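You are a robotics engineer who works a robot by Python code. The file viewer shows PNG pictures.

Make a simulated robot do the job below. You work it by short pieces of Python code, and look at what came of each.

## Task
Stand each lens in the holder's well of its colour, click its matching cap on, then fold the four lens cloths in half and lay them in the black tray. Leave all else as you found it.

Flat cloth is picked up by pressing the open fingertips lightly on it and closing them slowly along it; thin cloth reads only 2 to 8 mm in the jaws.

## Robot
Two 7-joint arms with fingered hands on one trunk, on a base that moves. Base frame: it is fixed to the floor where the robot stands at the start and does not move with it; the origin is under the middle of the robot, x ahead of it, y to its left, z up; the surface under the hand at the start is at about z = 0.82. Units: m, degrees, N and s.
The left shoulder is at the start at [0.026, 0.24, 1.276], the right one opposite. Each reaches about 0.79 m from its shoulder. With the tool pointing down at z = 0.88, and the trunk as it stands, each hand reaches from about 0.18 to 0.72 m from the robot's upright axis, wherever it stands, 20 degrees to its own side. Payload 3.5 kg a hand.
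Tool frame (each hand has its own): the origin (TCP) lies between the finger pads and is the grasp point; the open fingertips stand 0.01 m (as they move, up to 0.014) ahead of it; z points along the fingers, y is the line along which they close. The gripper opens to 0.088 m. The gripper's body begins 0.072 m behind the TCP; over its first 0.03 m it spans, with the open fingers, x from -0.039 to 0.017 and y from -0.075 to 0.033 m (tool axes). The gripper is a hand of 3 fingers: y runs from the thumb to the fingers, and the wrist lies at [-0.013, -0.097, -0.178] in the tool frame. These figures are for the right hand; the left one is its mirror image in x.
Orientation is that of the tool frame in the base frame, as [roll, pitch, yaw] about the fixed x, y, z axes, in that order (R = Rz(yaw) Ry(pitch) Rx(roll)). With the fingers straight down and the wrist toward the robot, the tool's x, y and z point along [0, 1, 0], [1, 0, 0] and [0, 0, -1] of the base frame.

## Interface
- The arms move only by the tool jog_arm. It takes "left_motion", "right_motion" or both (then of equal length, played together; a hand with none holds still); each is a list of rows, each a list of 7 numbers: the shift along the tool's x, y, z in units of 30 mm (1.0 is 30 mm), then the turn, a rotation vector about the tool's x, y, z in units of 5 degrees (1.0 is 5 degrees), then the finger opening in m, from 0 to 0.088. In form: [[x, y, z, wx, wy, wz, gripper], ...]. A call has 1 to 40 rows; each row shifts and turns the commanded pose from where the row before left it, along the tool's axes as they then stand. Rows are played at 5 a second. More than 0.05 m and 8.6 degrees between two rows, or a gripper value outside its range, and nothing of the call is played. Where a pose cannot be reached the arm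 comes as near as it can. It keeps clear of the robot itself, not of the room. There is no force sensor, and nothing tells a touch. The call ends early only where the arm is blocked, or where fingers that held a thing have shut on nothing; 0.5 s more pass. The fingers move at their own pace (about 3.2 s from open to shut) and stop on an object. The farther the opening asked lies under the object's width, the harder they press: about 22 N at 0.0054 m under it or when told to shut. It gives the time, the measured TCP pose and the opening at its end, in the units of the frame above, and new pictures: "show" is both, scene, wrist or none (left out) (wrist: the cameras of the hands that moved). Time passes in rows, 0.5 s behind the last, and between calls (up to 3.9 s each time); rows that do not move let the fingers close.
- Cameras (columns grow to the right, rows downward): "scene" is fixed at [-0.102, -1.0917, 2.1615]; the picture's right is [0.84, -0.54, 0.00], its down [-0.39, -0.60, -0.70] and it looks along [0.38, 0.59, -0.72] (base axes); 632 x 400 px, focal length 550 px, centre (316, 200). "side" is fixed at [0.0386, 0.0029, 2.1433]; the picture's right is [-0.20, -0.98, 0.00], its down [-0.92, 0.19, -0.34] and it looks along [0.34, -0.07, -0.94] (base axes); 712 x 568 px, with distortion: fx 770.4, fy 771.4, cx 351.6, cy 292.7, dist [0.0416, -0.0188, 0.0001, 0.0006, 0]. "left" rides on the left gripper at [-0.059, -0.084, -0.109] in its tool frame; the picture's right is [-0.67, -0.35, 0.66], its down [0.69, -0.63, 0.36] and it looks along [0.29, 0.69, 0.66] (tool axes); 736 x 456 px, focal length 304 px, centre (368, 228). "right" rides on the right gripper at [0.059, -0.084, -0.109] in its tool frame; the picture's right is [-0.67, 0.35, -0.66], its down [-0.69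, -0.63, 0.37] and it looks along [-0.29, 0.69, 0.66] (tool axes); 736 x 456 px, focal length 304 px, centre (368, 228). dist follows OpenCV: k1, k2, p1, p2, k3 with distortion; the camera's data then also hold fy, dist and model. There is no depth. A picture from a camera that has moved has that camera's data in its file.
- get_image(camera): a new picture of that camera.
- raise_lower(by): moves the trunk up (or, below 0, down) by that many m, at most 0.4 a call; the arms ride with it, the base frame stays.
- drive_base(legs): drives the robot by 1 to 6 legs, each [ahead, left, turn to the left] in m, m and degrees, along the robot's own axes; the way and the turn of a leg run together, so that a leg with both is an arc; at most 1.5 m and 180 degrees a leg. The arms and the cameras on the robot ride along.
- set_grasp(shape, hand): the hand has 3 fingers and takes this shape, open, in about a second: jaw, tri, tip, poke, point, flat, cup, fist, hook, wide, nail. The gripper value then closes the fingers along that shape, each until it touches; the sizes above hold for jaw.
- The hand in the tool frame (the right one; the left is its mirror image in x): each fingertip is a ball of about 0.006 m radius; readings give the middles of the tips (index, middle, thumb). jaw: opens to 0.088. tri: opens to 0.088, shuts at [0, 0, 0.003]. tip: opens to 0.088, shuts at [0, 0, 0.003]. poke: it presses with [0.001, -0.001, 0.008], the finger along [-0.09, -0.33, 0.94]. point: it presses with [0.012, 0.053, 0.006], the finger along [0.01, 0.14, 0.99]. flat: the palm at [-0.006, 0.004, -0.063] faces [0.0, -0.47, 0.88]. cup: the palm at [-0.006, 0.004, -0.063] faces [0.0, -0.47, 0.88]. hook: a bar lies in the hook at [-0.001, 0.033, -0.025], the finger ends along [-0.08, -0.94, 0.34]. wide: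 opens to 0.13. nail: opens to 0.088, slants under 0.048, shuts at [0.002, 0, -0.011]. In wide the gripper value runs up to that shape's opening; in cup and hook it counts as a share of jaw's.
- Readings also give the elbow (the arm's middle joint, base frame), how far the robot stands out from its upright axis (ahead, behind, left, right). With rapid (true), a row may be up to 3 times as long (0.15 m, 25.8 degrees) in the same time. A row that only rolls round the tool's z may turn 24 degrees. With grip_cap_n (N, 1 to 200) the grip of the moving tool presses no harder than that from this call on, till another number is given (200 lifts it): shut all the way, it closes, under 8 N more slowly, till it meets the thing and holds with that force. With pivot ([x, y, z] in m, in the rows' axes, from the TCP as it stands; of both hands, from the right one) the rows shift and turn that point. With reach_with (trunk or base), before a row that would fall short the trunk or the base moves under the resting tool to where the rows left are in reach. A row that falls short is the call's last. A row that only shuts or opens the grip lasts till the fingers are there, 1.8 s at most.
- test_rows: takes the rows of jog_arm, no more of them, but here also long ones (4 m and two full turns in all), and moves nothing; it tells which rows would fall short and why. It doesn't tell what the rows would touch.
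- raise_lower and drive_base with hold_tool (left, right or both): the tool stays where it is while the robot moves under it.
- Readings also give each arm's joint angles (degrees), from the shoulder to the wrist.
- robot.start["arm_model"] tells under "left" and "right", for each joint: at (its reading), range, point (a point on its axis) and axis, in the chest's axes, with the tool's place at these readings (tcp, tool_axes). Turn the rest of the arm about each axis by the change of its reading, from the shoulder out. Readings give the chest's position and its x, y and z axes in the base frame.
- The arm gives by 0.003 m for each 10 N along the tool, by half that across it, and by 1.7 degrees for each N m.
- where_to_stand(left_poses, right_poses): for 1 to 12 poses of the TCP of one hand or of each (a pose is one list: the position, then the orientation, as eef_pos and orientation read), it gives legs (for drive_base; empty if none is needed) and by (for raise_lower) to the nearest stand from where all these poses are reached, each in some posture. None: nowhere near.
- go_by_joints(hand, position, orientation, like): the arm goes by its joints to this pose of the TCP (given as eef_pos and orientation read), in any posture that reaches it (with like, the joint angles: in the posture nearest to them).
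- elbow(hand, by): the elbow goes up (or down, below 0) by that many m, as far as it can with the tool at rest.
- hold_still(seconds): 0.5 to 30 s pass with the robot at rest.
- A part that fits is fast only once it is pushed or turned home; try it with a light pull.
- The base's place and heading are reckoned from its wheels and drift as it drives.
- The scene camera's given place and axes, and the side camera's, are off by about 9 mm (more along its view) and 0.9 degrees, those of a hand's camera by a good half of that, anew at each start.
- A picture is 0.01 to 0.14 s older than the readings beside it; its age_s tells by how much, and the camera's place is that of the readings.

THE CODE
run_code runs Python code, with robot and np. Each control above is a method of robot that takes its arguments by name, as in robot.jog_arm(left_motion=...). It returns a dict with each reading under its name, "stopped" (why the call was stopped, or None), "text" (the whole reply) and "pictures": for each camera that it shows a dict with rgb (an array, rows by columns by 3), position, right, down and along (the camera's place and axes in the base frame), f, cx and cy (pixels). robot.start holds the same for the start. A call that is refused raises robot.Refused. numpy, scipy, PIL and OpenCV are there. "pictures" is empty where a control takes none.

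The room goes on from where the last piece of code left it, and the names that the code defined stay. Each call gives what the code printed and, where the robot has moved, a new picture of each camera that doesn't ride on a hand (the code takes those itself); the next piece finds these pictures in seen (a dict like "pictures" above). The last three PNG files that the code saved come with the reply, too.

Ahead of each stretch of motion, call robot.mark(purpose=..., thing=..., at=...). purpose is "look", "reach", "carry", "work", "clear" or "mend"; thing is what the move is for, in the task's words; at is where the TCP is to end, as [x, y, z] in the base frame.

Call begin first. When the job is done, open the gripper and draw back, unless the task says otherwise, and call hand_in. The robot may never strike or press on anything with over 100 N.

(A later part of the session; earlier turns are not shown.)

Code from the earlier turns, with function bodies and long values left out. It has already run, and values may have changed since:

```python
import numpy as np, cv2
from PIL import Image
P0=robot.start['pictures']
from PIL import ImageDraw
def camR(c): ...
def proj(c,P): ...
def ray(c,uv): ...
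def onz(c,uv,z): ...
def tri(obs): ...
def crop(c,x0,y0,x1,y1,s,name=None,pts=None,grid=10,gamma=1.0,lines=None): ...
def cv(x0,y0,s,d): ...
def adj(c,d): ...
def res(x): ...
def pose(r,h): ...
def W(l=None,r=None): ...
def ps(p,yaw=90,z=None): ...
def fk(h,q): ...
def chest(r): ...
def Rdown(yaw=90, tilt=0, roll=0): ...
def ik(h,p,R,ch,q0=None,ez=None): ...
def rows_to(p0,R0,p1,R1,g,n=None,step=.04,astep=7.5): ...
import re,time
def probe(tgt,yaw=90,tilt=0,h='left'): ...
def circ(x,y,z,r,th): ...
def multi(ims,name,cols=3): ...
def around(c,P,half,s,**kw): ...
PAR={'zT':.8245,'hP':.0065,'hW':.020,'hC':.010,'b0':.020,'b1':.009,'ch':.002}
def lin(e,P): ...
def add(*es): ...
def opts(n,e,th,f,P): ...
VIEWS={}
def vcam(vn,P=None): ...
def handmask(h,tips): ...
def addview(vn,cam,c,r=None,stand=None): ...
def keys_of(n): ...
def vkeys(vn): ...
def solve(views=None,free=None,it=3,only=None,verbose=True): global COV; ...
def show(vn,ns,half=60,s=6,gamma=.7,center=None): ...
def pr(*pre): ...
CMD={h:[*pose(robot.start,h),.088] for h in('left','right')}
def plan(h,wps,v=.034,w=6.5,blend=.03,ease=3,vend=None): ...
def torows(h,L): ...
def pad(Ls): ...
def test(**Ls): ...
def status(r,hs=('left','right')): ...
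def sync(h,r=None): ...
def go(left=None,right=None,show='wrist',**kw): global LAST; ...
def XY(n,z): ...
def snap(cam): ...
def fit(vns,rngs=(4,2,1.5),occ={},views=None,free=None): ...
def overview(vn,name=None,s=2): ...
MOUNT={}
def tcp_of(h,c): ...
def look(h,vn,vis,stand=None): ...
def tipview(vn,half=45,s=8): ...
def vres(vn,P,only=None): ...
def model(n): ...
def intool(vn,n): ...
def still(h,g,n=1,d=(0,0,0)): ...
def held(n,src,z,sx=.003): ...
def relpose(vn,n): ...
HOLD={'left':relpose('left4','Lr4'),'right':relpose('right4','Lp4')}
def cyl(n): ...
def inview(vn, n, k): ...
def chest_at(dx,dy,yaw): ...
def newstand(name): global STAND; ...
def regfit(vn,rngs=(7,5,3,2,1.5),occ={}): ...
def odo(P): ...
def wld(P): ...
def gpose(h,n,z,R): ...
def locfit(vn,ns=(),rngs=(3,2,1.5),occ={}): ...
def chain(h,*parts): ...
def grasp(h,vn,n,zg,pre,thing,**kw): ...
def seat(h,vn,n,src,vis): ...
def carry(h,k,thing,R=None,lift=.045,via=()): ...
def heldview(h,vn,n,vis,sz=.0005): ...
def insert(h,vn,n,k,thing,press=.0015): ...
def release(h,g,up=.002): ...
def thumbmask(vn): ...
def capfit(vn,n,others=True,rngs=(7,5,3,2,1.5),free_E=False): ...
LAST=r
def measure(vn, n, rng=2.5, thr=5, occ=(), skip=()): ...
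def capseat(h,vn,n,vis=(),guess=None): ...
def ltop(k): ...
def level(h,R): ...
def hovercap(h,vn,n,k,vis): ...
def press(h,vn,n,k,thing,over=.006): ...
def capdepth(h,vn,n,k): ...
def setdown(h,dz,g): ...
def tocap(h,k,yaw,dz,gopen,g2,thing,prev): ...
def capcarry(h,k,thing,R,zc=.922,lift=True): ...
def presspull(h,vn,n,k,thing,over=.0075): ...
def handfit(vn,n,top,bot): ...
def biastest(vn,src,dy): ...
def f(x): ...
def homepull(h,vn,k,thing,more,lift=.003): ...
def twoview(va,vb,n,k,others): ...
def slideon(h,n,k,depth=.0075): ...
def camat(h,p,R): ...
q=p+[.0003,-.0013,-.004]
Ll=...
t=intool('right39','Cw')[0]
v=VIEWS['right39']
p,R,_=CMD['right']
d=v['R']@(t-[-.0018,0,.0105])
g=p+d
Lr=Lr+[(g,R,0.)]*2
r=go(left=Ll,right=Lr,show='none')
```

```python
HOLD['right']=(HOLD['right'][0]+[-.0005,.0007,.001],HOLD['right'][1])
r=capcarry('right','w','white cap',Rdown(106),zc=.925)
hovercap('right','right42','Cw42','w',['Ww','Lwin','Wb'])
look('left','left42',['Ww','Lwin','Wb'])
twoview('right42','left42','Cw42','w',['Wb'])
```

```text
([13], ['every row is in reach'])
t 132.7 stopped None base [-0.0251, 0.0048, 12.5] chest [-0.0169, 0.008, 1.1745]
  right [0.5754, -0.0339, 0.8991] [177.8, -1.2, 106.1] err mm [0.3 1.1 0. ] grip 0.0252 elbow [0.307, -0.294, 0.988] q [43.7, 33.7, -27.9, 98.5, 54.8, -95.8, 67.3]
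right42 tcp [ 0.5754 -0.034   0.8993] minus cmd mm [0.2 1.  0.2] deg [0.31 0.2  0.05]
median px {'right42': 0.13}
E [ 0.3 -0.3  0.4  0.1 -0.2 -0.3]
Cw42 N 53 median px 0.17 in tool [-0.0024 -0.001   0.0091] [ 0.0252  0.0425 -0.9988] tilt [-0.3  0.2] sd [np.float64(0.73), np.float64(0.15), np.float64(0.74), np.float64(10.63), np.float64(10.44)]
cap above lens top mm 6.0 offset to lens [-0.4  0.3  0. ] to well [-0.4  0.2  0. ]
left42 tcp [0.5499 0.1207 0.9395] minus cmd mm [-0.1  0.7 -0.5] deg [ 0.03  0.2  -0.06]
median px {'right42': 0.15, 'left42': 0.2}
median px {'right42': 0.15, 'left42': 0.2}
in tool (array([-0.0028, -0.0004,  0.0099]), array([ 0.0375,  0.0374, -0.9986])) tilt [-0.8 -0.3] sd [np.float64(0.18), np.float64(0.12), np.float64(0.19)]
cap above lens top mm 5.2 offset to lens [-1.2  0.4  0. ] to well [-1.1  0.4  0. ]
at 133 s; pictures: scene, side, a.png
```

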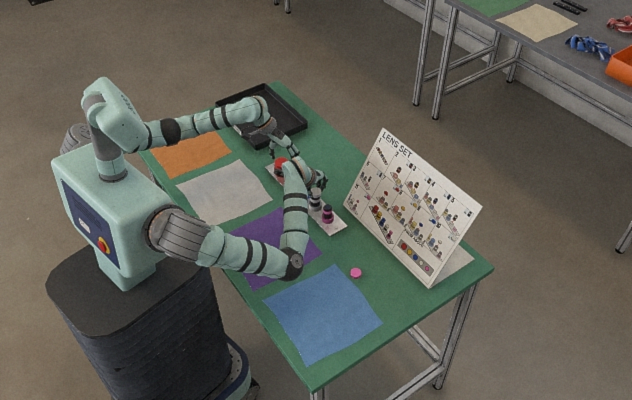

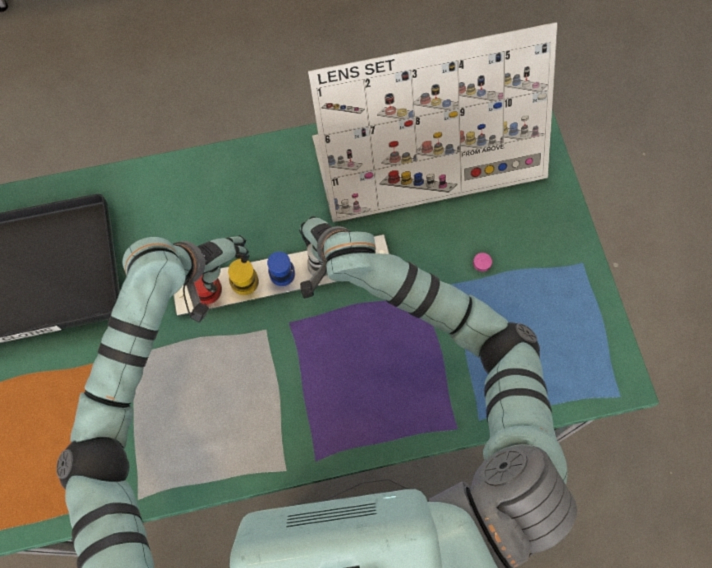

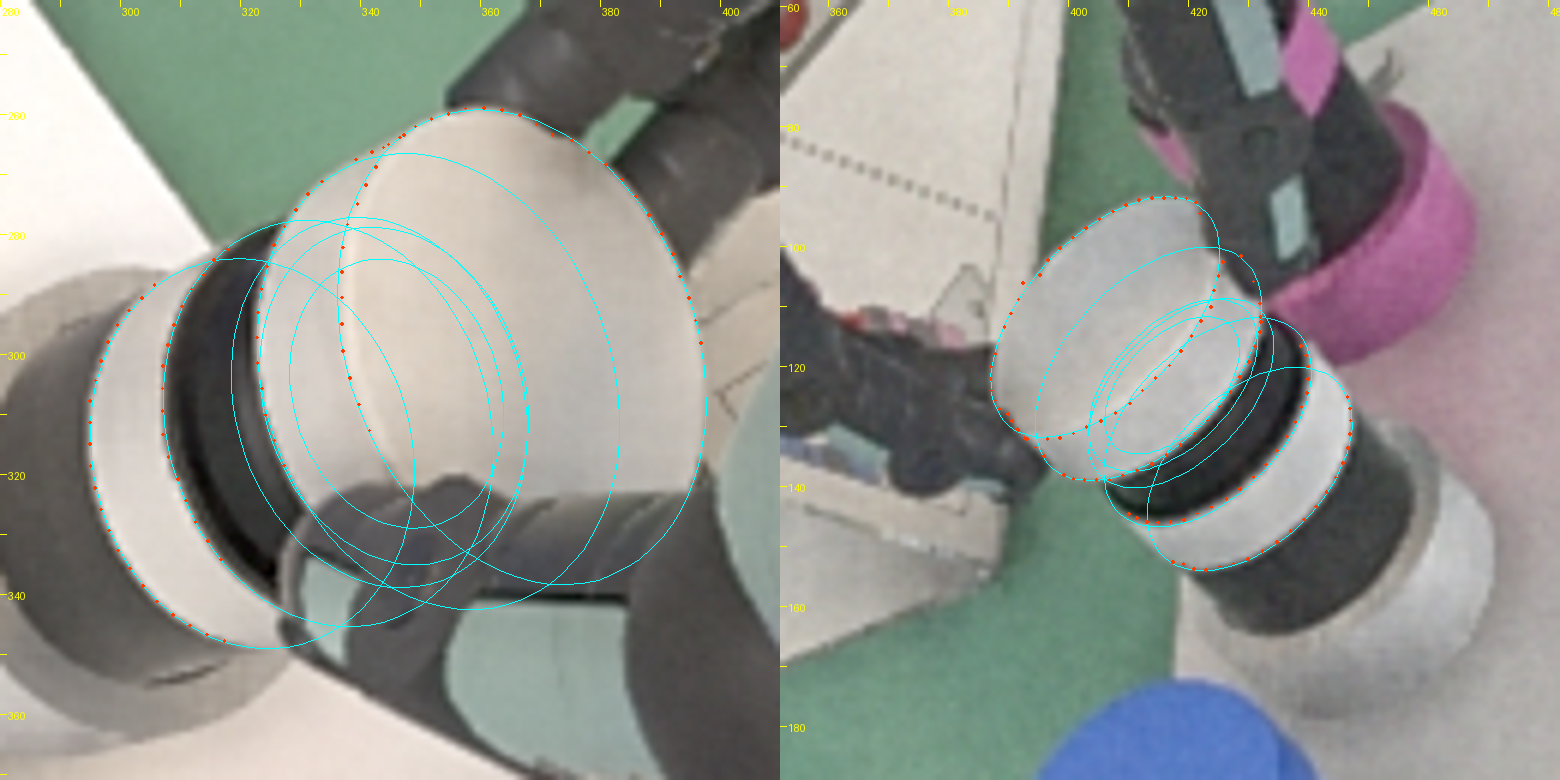

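```python
L=slideon('right','Cw42','w')
robot.mark(purpose='carry',thing='white cap',at=L[-1][0].round(4).tolist())
r=go(right=L,show='none')
m=capdepth('right','right43','Cw43','w')
dep=PAR['z'+m]+PAR['hLw']-PAR['zCw43']; ez=r['right_eef_pos'][2]-CMD['right'][0][2]
multi([crop(VIEWS['right43']['c'],260,235,420,385,5,gamma=.8),crop(snap('left'),370,80,480,190,7,gamma=.8)],'b.png',2)
if dep>.0053 and np.hypot(PAR['aCw43'],PAR['bCw43'])<.05 and ez<.003: homepull('right','right44','w','white cap',.0075,.0025)
```

```text
t 135.1 stopped None base [-0.0251, 0.0048, 12.5] chest [-0.0179, 0.0079, 1.1746]
  right [0.5745, -0.0337, 0.8882] [177.7, -1.2, 106.1] err mm [0.5 0.9 1.8] grip 0.0252 elbow [0.304, -0.294, 0.984] q [42.8, 33.4, -28.5, 97.6, 53.1, -93.7, 66.5]
right43 tcp [ 0.5746 -0.0338  0.8883] minus cmd mm [0.6 0.9 1.9] deg [-0.17 -0.07  0.04]
median px {'right43': 0.13}
E [ 0.1 -0.   0.  -0.  -0.   0. ]
Cw43 N 54 median px 0.16 in tool [-0.0024 -0.0004  0.0096] [ 0.0318  0.0406 -0.9987] tilt [-0.6 -0.1] sd [np.float64(0.75), np.float64(0.16), np.float64(0.75), np.float64(10.43), np.float64(10.36)]
cap depth on neck mm 5.78 lens above floor -0.03 cap z rel -5.81 off [0.1 0.5 0. ] tilt [-0.6 -0.1]
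t 136.1 stopped None base [-0.0251, 0.0048, 12.5] chest [-0.0198, 0.0077, 1.1747]
  right [0.5745, -0.0334, 0.886] [177.5, -1.2, 106.1] err mm [0.5 1.2 7.1] grip 0.0255 elbow [0.303, -0.293, 0.983] q [42.7, 33.2, -28.7, 97.1, 52.4, -92.7, 66.0]
right44p tcp [ 0.5746 -0.0334  0.8862] minus cmd mm [0.5 1.2 7.3] deg [-0.08 -0.31  0.04]
median px {'right44p': 0.13}
E [ 0.1 -0.   0.  -0.1 -0.1  0. ]
Cwright44p N 50 median px 0.16 in tool [-0.0015 -0.0024  0.0062] [ 0.0189  0.0565 -0.9982] tilt [-0.   0.7] sd [np.float64(0.84), np.float64(0.16), np.float64(0.82), np.float64(10.56), np.float64(10.87)]
cap depth on neck mm 6.88 lens above floor 0.22 cap z rel -6.66 off [-0.1  0.7  0. ] tilt [-0.4 -0.3]
t 137.3 stopped None base [-0.0251, 0.0048, 12.5] chest [-0.0167, 0.008, 1.1744]
  right [0.5752, -0.0334, 0.8894] [177.8, -1.2, 106.0] err mm [ 1.2  1.2 -0.1] grip 0.0255 elbow [0.304, -0.293, 0.984] q [43.0, 33.4, -28.4, 97.8, 53.4, -94.2, 66.6]
right44q tcp [ 0.5753 -0.0334  0.8895] minus cmd mm [ 1.3  1.2 -0. ] deg [-0.17  0.02  0.04]
median px {'right44q': 0.11}
E [ 0.1  0.1 -0.4 -0.  -0.1  0. ]
Cwright44q N 51 median px 0.15 in tool [-0.0015 -0.0024  0.0077] [ 0.0264  0.0509 -0.9984] tilt [-0.4  0.6] sd [np.float64(0.8), np.float64(0.16), np.float64(0.81), np.float64(11.14), np.float64(10.92)]
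cap depth on neck mm 7.21 lens above floor 2.52 cap z rel -4.69 off [0.1 0.9 0. ] tilt [-0.7 -0.1]
at 137 s; pictures: scene, side, b.png, a.png
```

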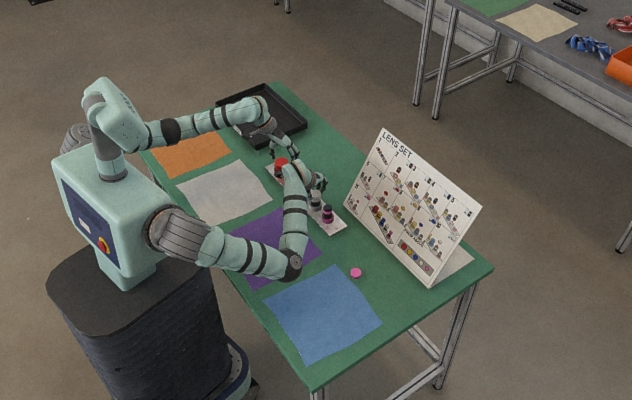

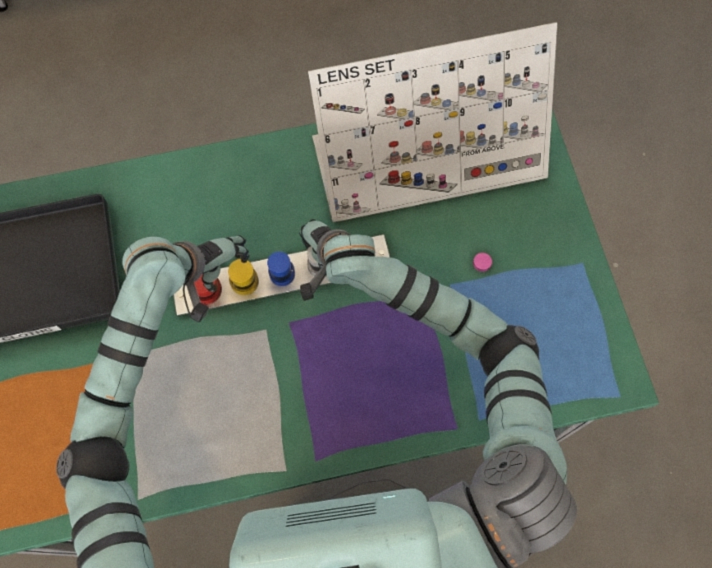

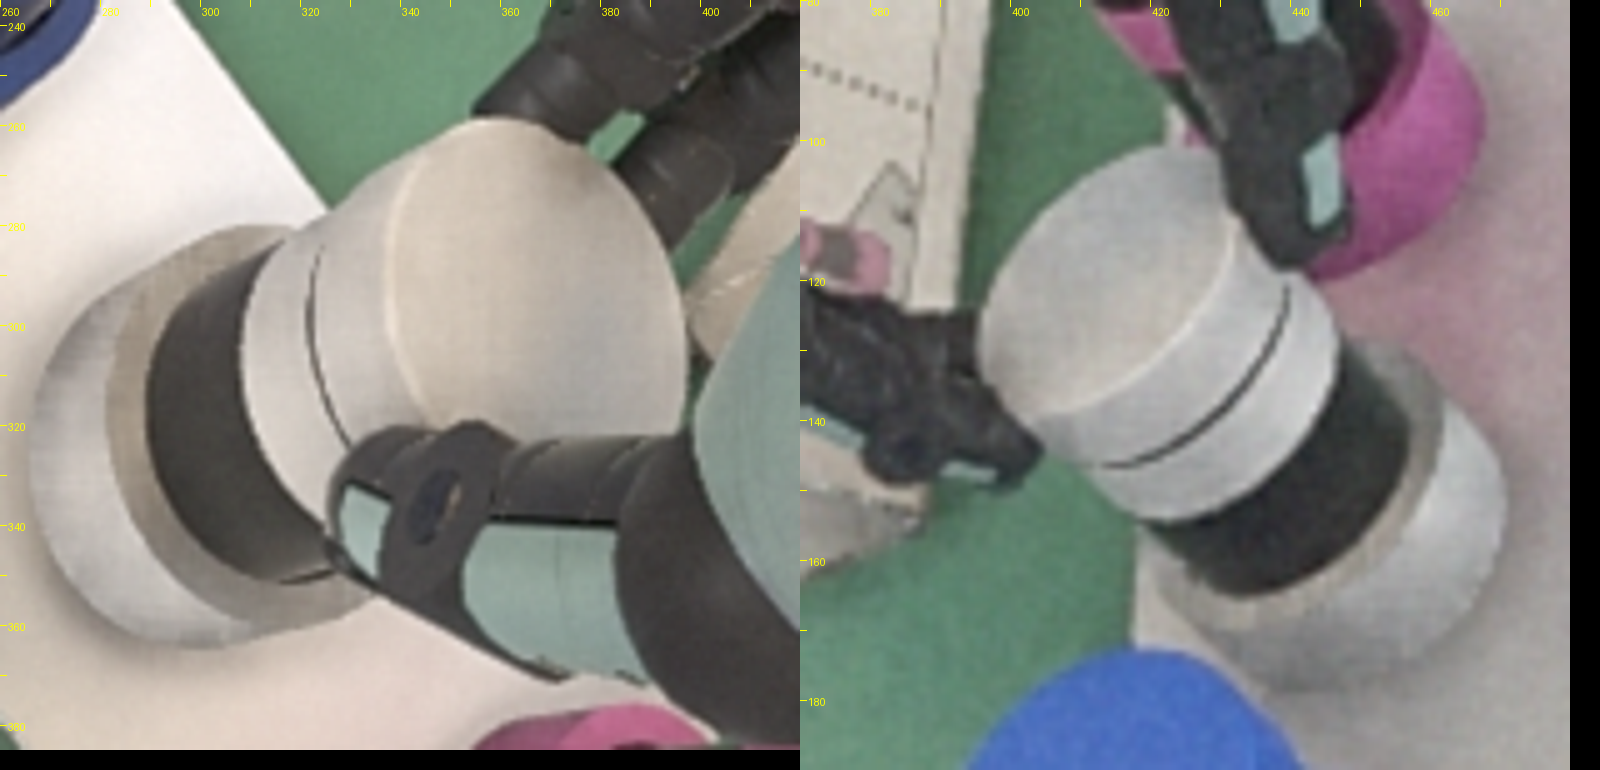

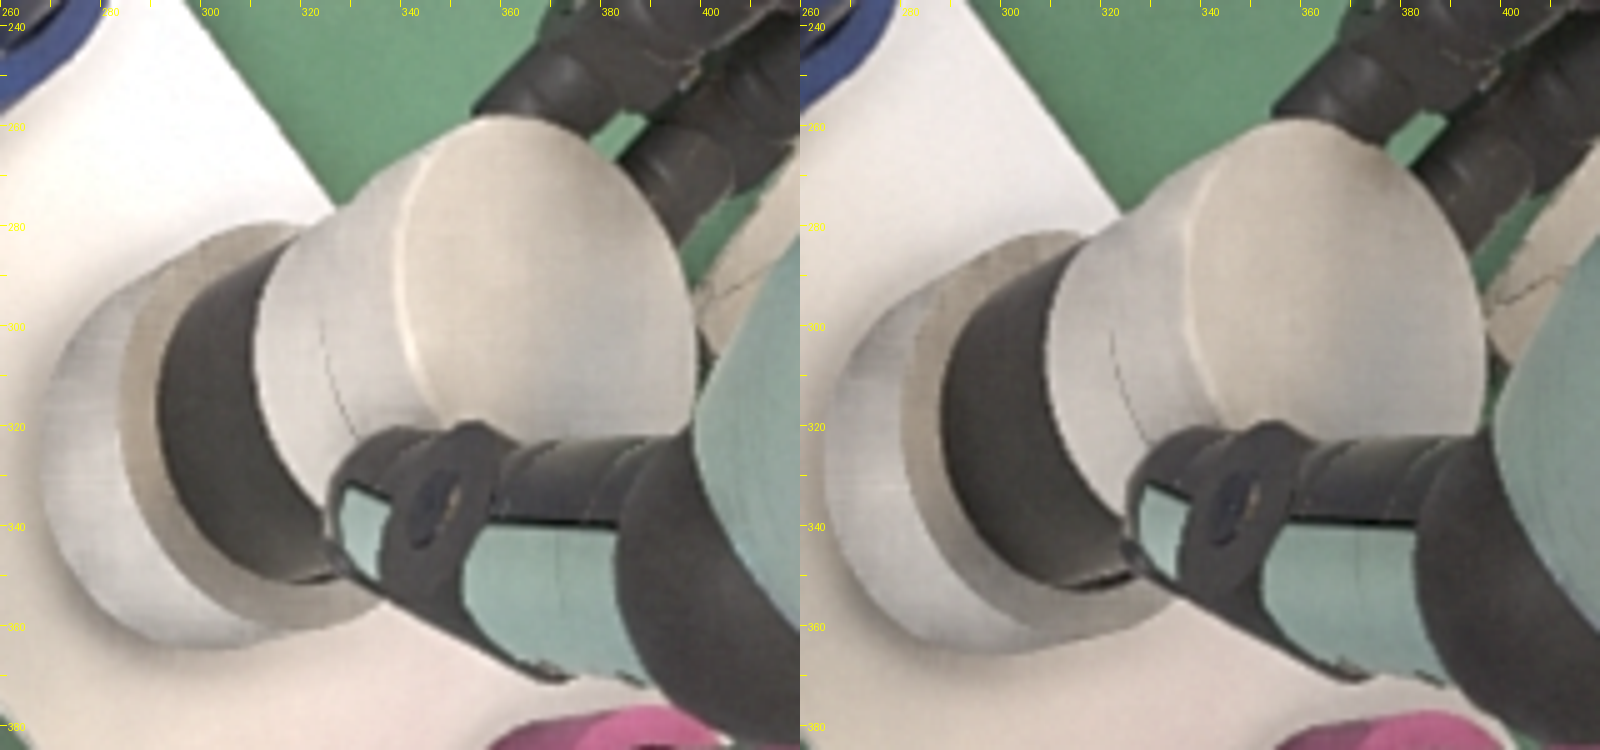

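```python
def tocap(h,k,yaw,dz,gopen,g2,thing,zc=.925):
    zT=PAR['zT']; R=Rdown(yaw); g=gpose(h,'C'+k,zT+.0105,R); p=CMD[h][0]; u=(p-g)*[1,1,0]; u/=np.linalg.norm(u)
    robot.mark(purpose='reach',thing=thing,at=g.round(4).tolist())
    L=chain(h,setdown(h,dz,gopen),([([p[0],p[1],zc],None,gopen,.018),([*(g+u*.12)[:2],zc-.005],R,g2,.036),(g+[0,0,.04],R,g2,.03),(g+[0,0,.02],R,g2,.012)],dict(ease=2)))
    print(test(**{h:L})); return go(**{h:L},show='none')
r=tocap('right','p',94,.0035,.054,.052,'pink cap')
look('right','right45',['Cp']); locfit('right45',['Cp']); print(intool('right45','Cp')); overview('right45','a.png')
```

```text
([19], ['every row is in reach'])
t 142.4 stopped None base [-0.0251, 0.0048, 12.5] chest [-0.0176, 0.0068, 1.1745]
  right [0.5229, -0.3293, 0.8494] [179.8, -0.1, 93.9] err mm [-0.   0.4 -0. ] grip 0.0525 elbow [0.157, -0.453, 1.002] q [5.4, 55.9, 1.5, 105.7, 63.1, -75.9, 46.1]
right45 tcp [ 0.523  -0.3295  0.8495] minus cmd mm [0.  0.3 0.1] deg [ 0.17 -0.17 -0.05]
median px {'right45': 0.14}
E [ 0.  -0.  -0.4 -0.   0.1 -0. ]
(array([-0.0019, -0.0007,  0.0302]), array([ 0.5225, -0.3314,  0.8193]))
at 142 s; pictures: scene, side, a.png
```

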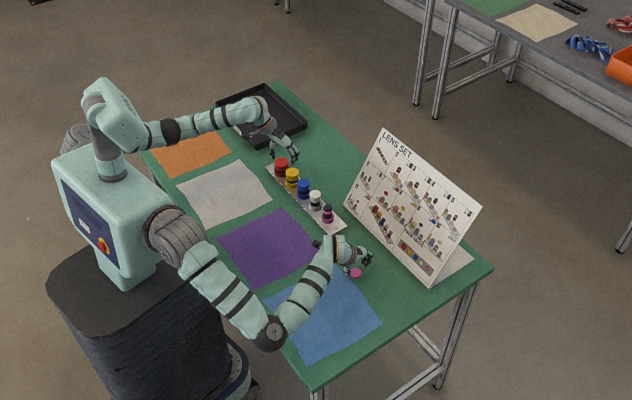

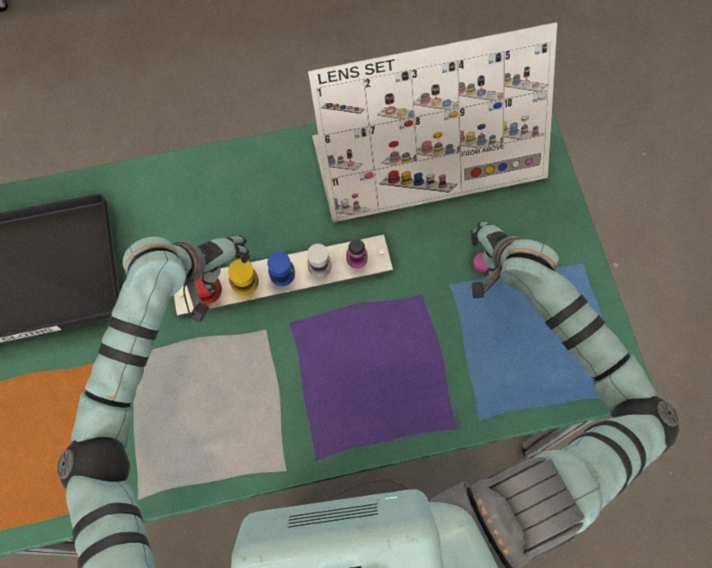

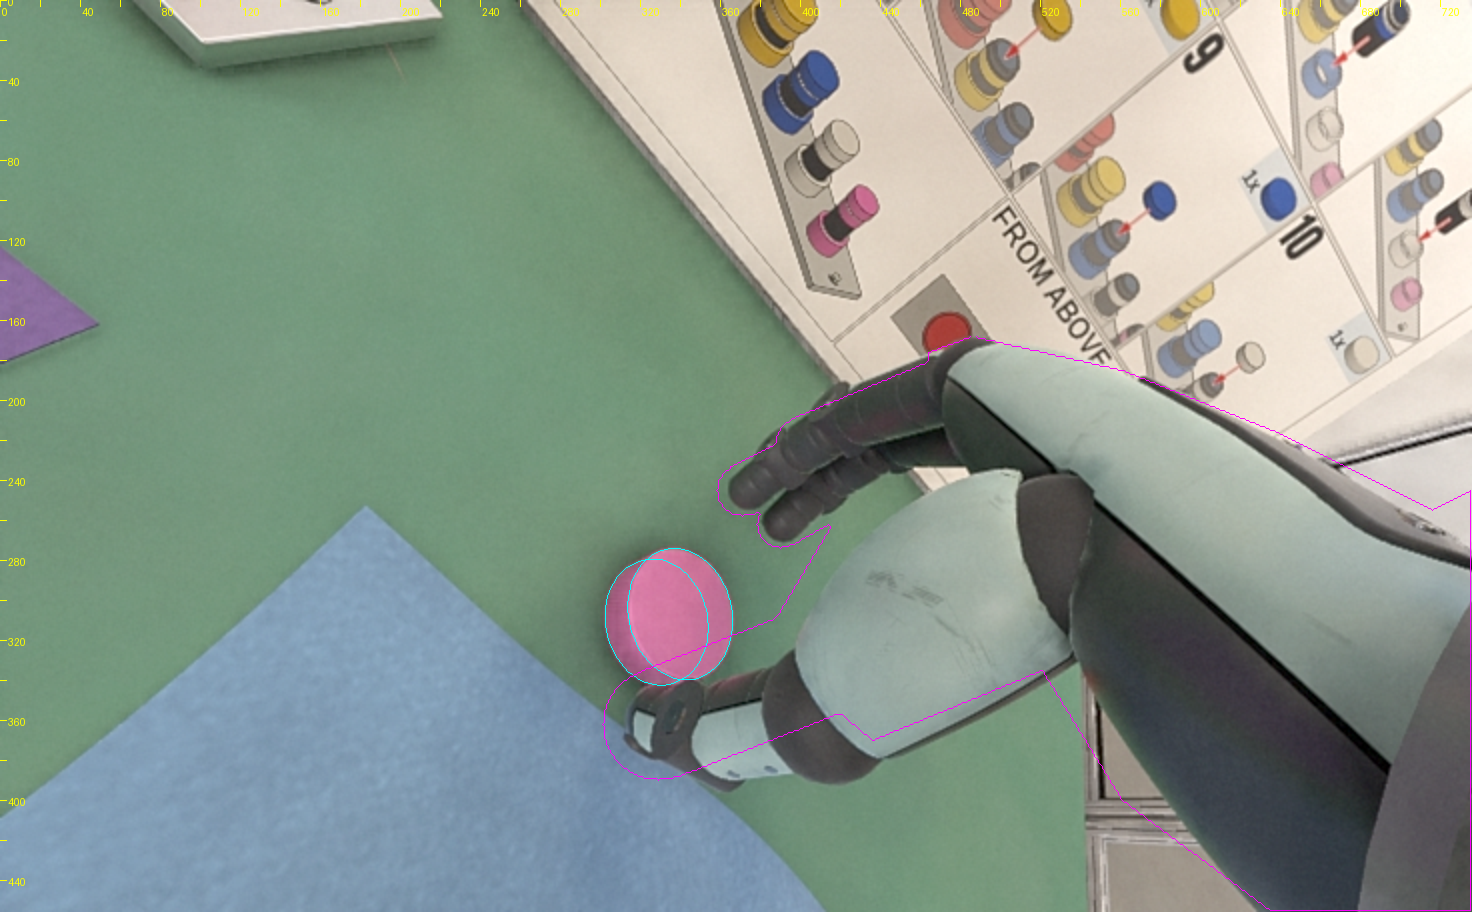

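```python
print(onz(vcam('right45'),[(183,253),(280,340),(300,358),(350,400)],PAR['zT']+.001))
t=intool('right45','Cp')[0]; v=VIEWS['right45']; p,R,_=CMD['right']; d=v['R']@(t-[-.0018,0,.011]); g=p+d
L=chain('right',([(p+[d[0],d[1],d[2]*.4],None,.043,.006),(g,None,.04,.007)],dict(ease=1.5)),[(g,R,0.)]*2)
robot.mark(purpose='reach',thing='pink cap',at=g.round(4).tolist())
r=go(right=L,show='none'); print(r['right_fingertips'])
capseat('right','right46','Cp46'); show('right46',['Cp46'],70,6).save('b.png')
assert .015<r['right_grip_width']<.034 and np.abs(HOLD['right'][1][:2]).max()<.09
HOLD['right']=(HOLD['right'][0]+[-.0005,.0007,.001],HOLD['right'][1])
r=capcarry('right','p','pink cap',Rdown(102),zc=.925)
hovercap('right','right47','Cp47','p',['Wp','Lpin','Ww'])
look('left','left47',['Wp','Lpin','Ww'])
twoview('right47','left47','Cp47','p',['Ww'])
```

```text
[[ 0.493  -0.264   0.8199]
 [ 0.4926 -0.3193  0.8199]
 [ 0.4925 -0.3321  0.8199]
 [ 0.4933 -0.3662  0.8199]]
t 145.2 stopped None base [-0.0251, 0.0048, 12.5] chest [-0.0176, 0.0069, 1.1745]
  right [0.5223, -0.329, 0.8303] [179.8, -0.1, 93.9] err mm [-0.   0.9  0.1] grip 0.0233 elbow [0.154, -0.448, 0.993] q [5.0, 54.0, 0.3, 103.9, 60.5, -73.1, 44.4]
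[[0.0045, 0.0161, 0.0029], [-0.009, 0.0188, 0.0026], [-0.0003, -0.0191, 0.0023]]
right46 tcp [ 0.5224 -0.3291  0.8303] minus cmd mm [0.1 0.8 0.1] deg [ 0.2  -0.16 -0.07]
Cp46 N 49 median px 0.11 in tool [-0.0048 -0.0012  0.0082] [-0.0178  0.027  -0.9995] tilt [1.1 1.5] sd [np.float64(0.87), np.float64(0.41), np.float64(0.96), np.float64(10.75), np.float64(13.94)]
([14], ['every row is in reach'])
t 148.3 stopped None base [-0.0251, 0.0048, 12.5] chest [-0.0168, 0.0077, 1.1738]
  right [0.5759, -0.1013, 0.9025] [178.8, 0.8, 102.1] err mm [ 0.4  0.4 -0.2] grip 0.0226 elbow [0.294, -0.338, 0.996] q [39.6, 41.5, -24.4, 102.7, 58.8, -97.6, 68.1]
right47 tcp [ 0.5761 -0.1013  0.9026] minus cmd mm [ 0.5  0.4 -0.1] deg [0.   0.04 0.12]
median px {'right47': 0.13}
E [ 0.1 -0.   0.4  0.  -0.1 -0.2]
Cp47 N 48 median px 0.15 in tool [-0.0059 -0.0004  0.0094] [ 0.0113  0.0342 -0.9993] tilt [-1.6  0.4] sd [np.float64(0.94), np.float64(0.3), np.float64(0.95), np.float64(12.45), np.float64(13.45)]
cap above lens top mm 5.1 offset to lens [-1.1  0.8  0. ] to well [-0.9  0.8  0. ]
left47 tcp [0.5497 0.1203 0.9395] minus cmd mm [-0.3  0.3 -0.5] deg [ 0.05  0.2  -0.07]
median px {'right47': 0.13, 'left47': 0.23}
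median px {'right47': 0.14, 'left47': 0.23}
in tool (array([-0.0058, -0.0006,  0.0092]), array([ 0.0191,  0.0453, -0.9988])) tilt [-2.1  1. ] sd [np.float64(0.21), np.float64(0.14), np.float64(0.2)]
cap above lens top mm 5.4 offset to lens [-0.9  0.7  0. ] to well [-0.6  0.8  0. ]
at 148 s; pictures: scene, side, b.png, a.png
```

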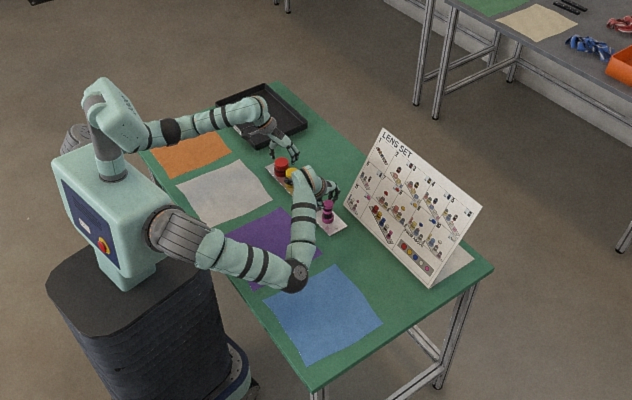

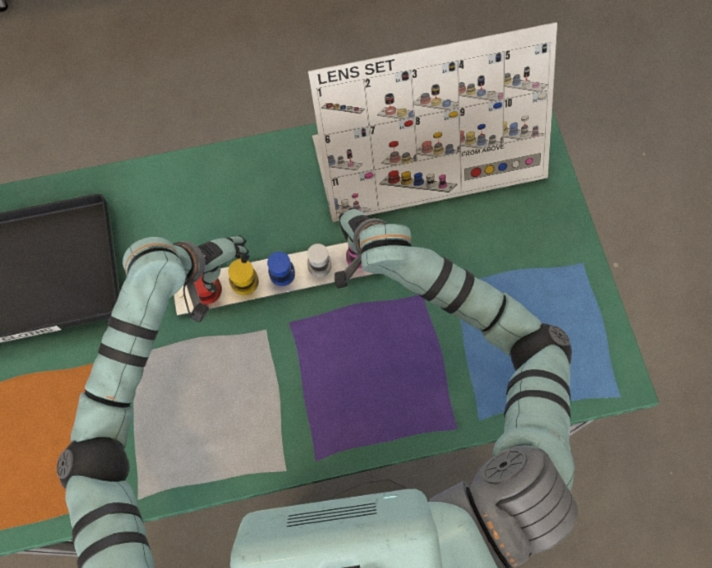

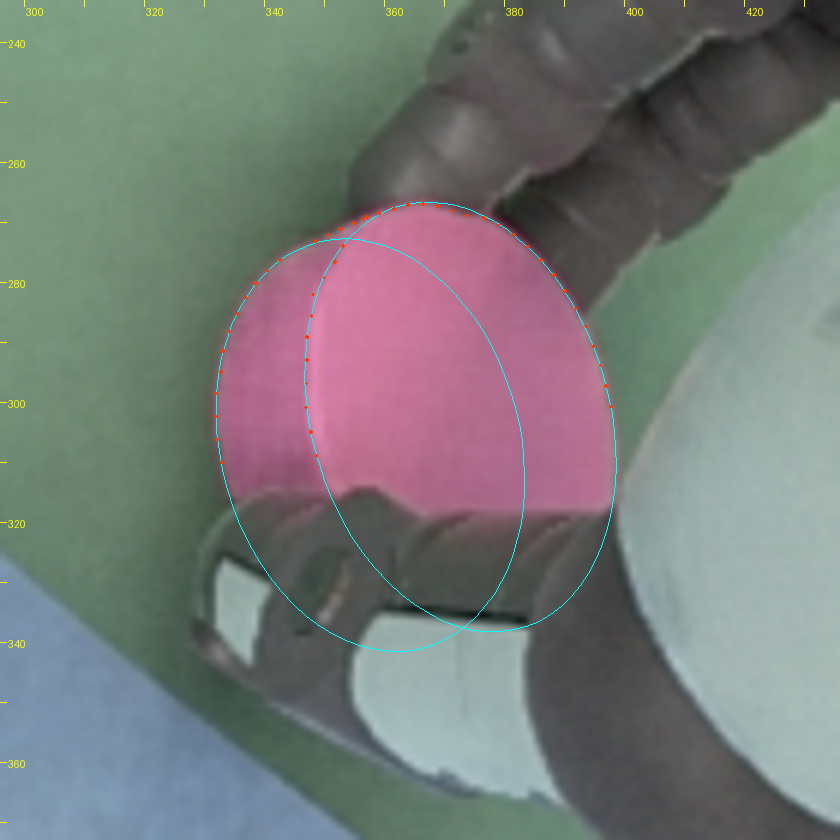

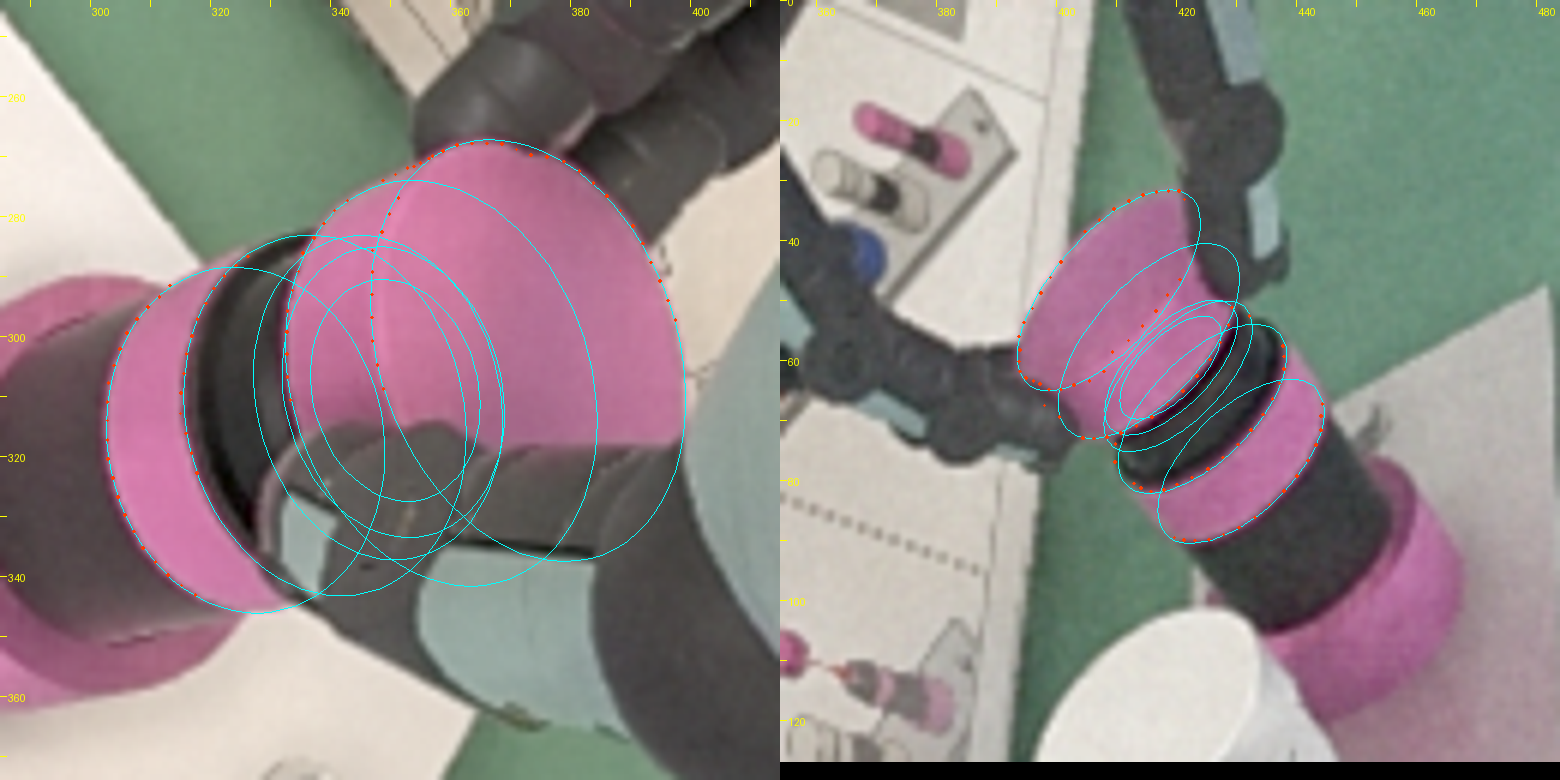

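```python
L=slideon('right','Cp47','p')
robot.mark(purpose='carry',thing='pink cap',at=L[-1][0].round(4).tolist())
r=go(right=L,show='none')
m=capdepth('right','right48','Cp48','p')
dep=PAR['z'+m]+PAR['hLp']-PAR['zCp48']; ez=r['right_eef_pos'][2]-CMD['right'][0][2]
multi([crop(VIEWS['right48']['c'],260,235,420,385,5,gamma=.8),crop(snap('left'),370,20,480,130,7,gamma=.8)],'b.png',2)
if dep>.0053 and np.hypot(PAR['aCp48'],PAR['bCp48'])<.05 and ez<.003: homepull('right','right49','p','pink cap',.0075,.0025)
```

```text
t 150.7 stopped None base [-0.0251, 0.0048, 12.5] chest [-0.0176, 0.008, 1.1739]
  right [0.5752, -0.0996, 0.8922] [177.8, -0.3, 102.0] err mm [0.6 1.5 2.2] grip 0.0222 elbow [0.288, -0.339, 0.99] q [37.9, 41.2, -24.5, 102.5, 56.3, -93.8, 66.9]
right48 tcp [ 0.5752 -0.0997  0.8922] minus cmd mm [0.6 1.5 2.2] deg [ 0.07 -0.13  0.1 ]
median px {'right48': 0.12}
E [-0.1 -0.3  0.  -0.  -0.1 -0. ]
Cp48 N 47 median px 0.26 in tool [-0.0033 -0.0049  0.0038] [-0.0045  0.0738 -0.9973] tilt [0.2 2.1] sd [np.float64(1.07), np.float64(0.32), np.float64(1.07), np.float64(11.66), np.float64(13.12)]
cap depth on neck mm 5.62 lens above floor 0.1 cap z rel -5.52 off [0.2 0.4 0. ] tilt [-0.8 -0. ]
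t 151.7 stopped None base [-0.0251, 0.0048, 12.5] chest [-0.0188, 0.0083, 1.174]
  right [0.5747, -0.0987, 0.8887] [177.5, -0.3, 102.0] err mm [0.1 2.4 6.2] grip 0.0222 elbow [0.286, -0.339, 0.988] q [37.5, 40.9, -24.7, 102.2, 55.3, -92.8, 66.6]
right49p tcp [ 0.5746 -0.0988  0.8888] minus cmd mm [0.1 2.4 6.3] deg [ 0.16 -0.4   0.13]
median px {'right49p': 0.1}
E [ 0.1 -0.   0.2  0.  -0.1  0. ]
Cpright49p N 36 median px 0.16 in tool [-0.01    0.0041  0.0122] [ 0.0871 -0.0514 -0.9949] tilt [-3.4 -6.3] sd [np.float64(1.41), np.float64(0.42), np.float64(1.36), np.float64(16.66), np.float64(26.92)]
cap depth on neck mm 7.36 lens above floor 0.48 cap z rel -6.88 off [0.  0.5 0. ] tilt [-0.1 -0.4]
t 153.0 stopped None base [-0.0251, 0.0048, 12.5] chest [-0.0168, 0.0077, 1.1738]
  right [0.5749, -0.1002, 0.8924] [177.8, -0.3, 102.0] err mm [0.3 0.9 0.2] grip 0.0218 elbow [0.287, -0.34, 0.99] q [37.8, 41.2, -24.4, 102.8, 56.5, -94.1, 67.1]
right49q tcp [ 0.5749 -0.1003  0.8926] minus cmd mm [0.3 0.9 0.4] deg [ 0.07 -0.06  0.11]
median px {'right49q': 0.14}
E [-0.   0.1 -0.1  0.  -0.1  0. ]
Cpright49q N 42 median px 0.21 in tool [-0.006  -0.0031  0.0059] [-0.0511  0.0426 -0.9978] tilt [3.2 1. ] sd [np.float64(1.2), np.float64(0.38), np.float64(1.19), np.float64(12.82), np.float64(14.89)]
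cap depth on neck mm 7.69 lens above floor 2.99 cap z rel -4.69 off [-0.5 -1.   0. ] tilt [ 3.7 -0.5]
at 153 s; pictures: scene, side, b.png, a.png
```

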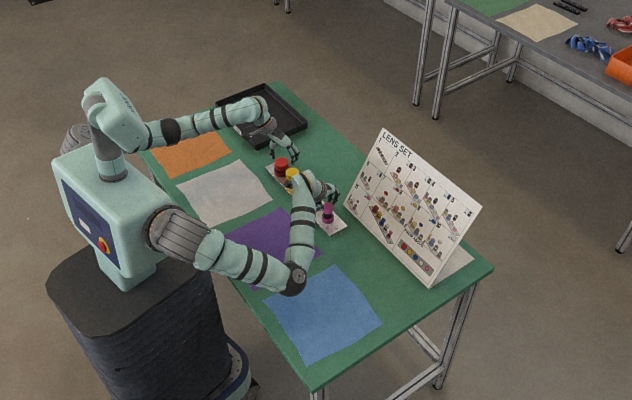

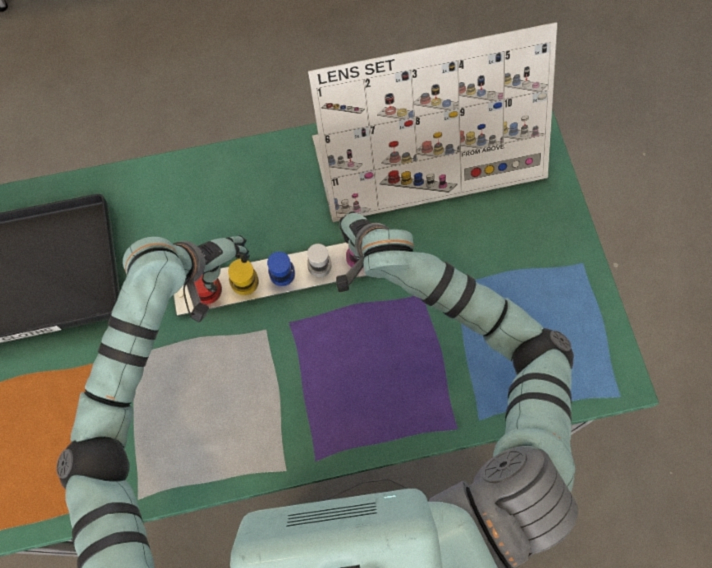

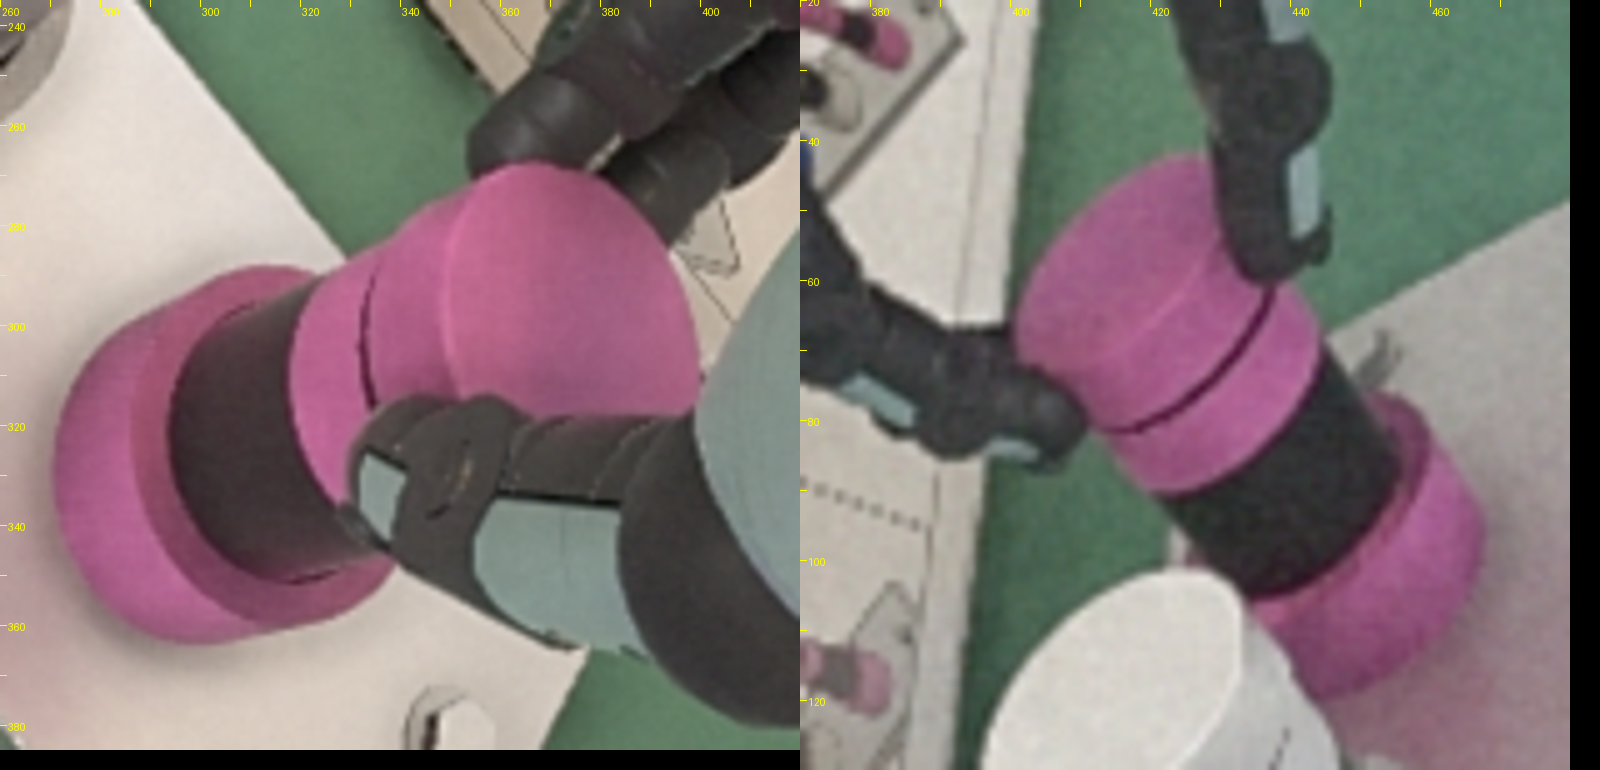

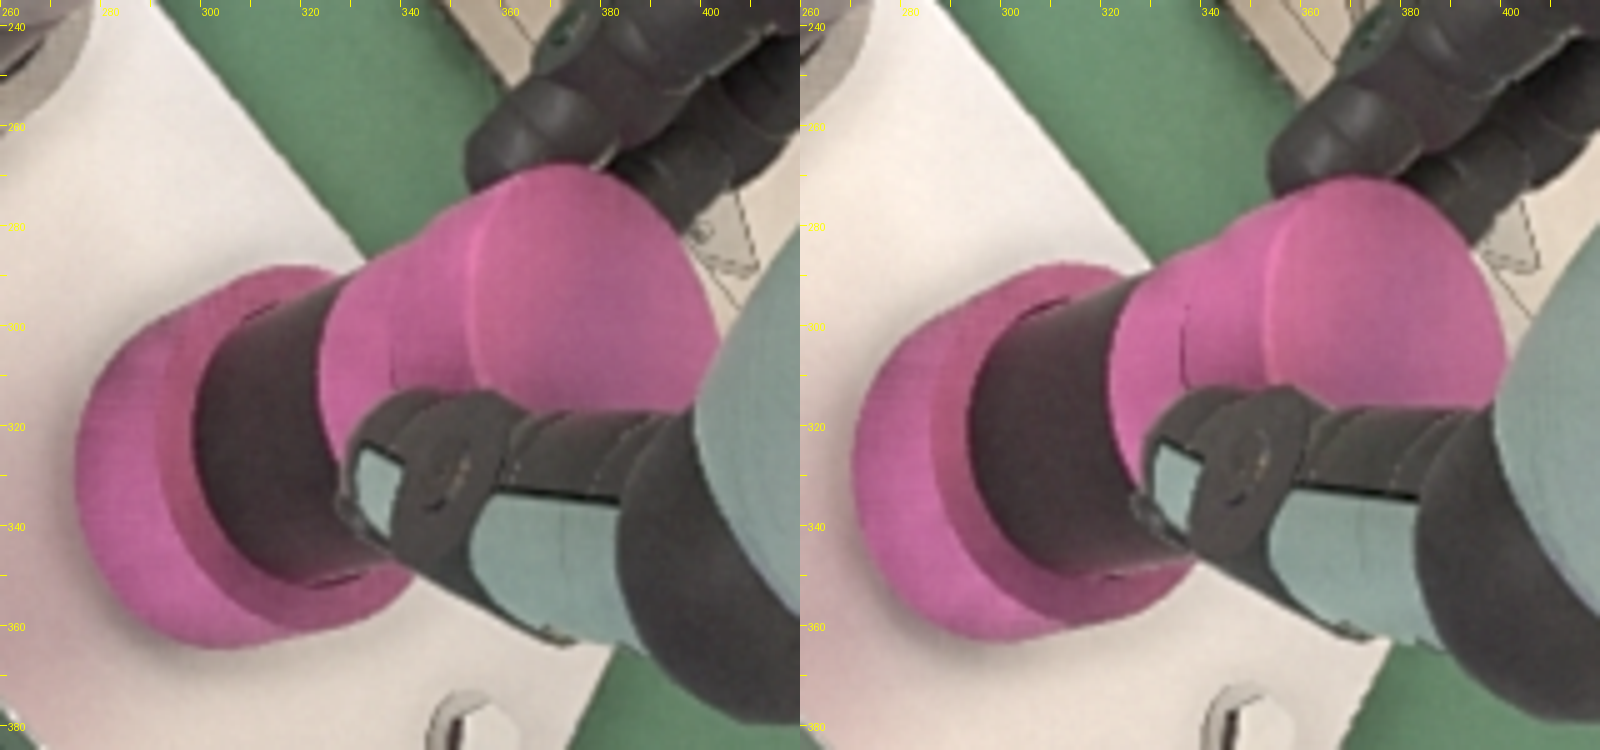

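```python
solve(views=[v for v in VIEWS if int(re.sub(r'\D','',v) or 0)<=26],it=1,verbose=False)
sd=snap('side'); sc=snap('scene'); addview('side50','side',sd); addview('scene50','scene',sc); SD=vcam('side50'); SC=vcam('scene50')
def topview(c,x0,x1,y0,y1,z,ppm=2000,gamma=.8):
    xs=np.arange(x1,x0,-1/ppm); ys=np.arange(y1,y0,-1/ppm); Y,Xx=np.meshgrid(ys,xs)
    P=np.c_[Xx.ravel(),Y.ravel(),np.full(Xx.size,z)]; U=proj(c,P).reshape(*Xx.shape,2).astype(np.float32)-.5
    bad=((P-c['position'])@c['along']).reshape(Xx.shape)<.02; U[bad]=-9
    a=cv2.remap(c['rgb'],U[...,0],U[...,1],cv2.INTER_CUBIC); im=Image.fromarray((255*(a/255.)**gamma).astype(np.uint8)); d=ImageDraw.Draw(im)
    for x in np.arange(np.ceil(x0*20)/20,x1,.05):
        for y in np.arange(np.ceil(y0*20)/20,y1,.05):
            u,v=(y1-y)*ppm,(x1-x)*ppm; d.line([u-3,v,u+3,v],fill=(0,255,255)); d.line([u,v-3,u,v+3],fill=(0,255,255))
        d.text((2,(x1-x)*ppm-5),'%.2f'%x,fill=(255,255,0))
    for y in np.arange(np.ceil(y0*20)/20,y1,.05): d.text(((y1-y)*ppm-10,2),'%.2f'%y,fill=(255,255,0))
    return im
zT=PAR['zT']
multi([topview(vcam('side0'),.48,.88,.25,.72,zT+.003,1800,.55),topview(vcam('scene0'),.48,.88,.25,.72,zT+.003,1800,.55)],'a.png',2)
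multi([crop(sc,150,290,330,400,5,gamma=.5),crop(P0['side'],0,490,200,568,4,gamma=.6),crop(sc,100,110,220,230,5,gamma=.55)],'b.png',2)
print(LAST['stands out'])
for n in sorted(k[2:] for k in PAR if k.startswith('px')): print(n,round(PAR['px'+n],4),round(PAR['py'+n],4),end='; ')
```

```text
[0.63, 0.25, 0.33, 0.48]
bFL 0.4935 -0.2639; bFR 0.484 -0.5137; bNL 0.2417 -0.2522; bNR 0.2324 -0.5009; cardLL 0.66 -0.0786; cardLR 0.6648 -0.4992; cardTL 0.8082 -0.0764; cardTR 0.816 -0.4965; hFL 0.6053 0.2324; hFR 0.6123 -0.1669; hNL 0.534 0.231; hNR 0.5407 -0.1679; oFL 0.4724 0.6301; oFR 0.4787 0.3797; oNL 0.2208 0.6264; oNR 0.2264 0.3742; pFL 0.4818 0.0374; pFR 0.486 -0.2117; pNL 0.2301 0.0351; pNR 0.2349 -0.2126; tNR 0.2093 -0.5628; wFL 0.4823 0.3282; wFR 0.477 0.0785; wNL 0.2291 0.3352; wNR 0.2251 0.0861;
at 153 s; pictures: a.png, b.png
```

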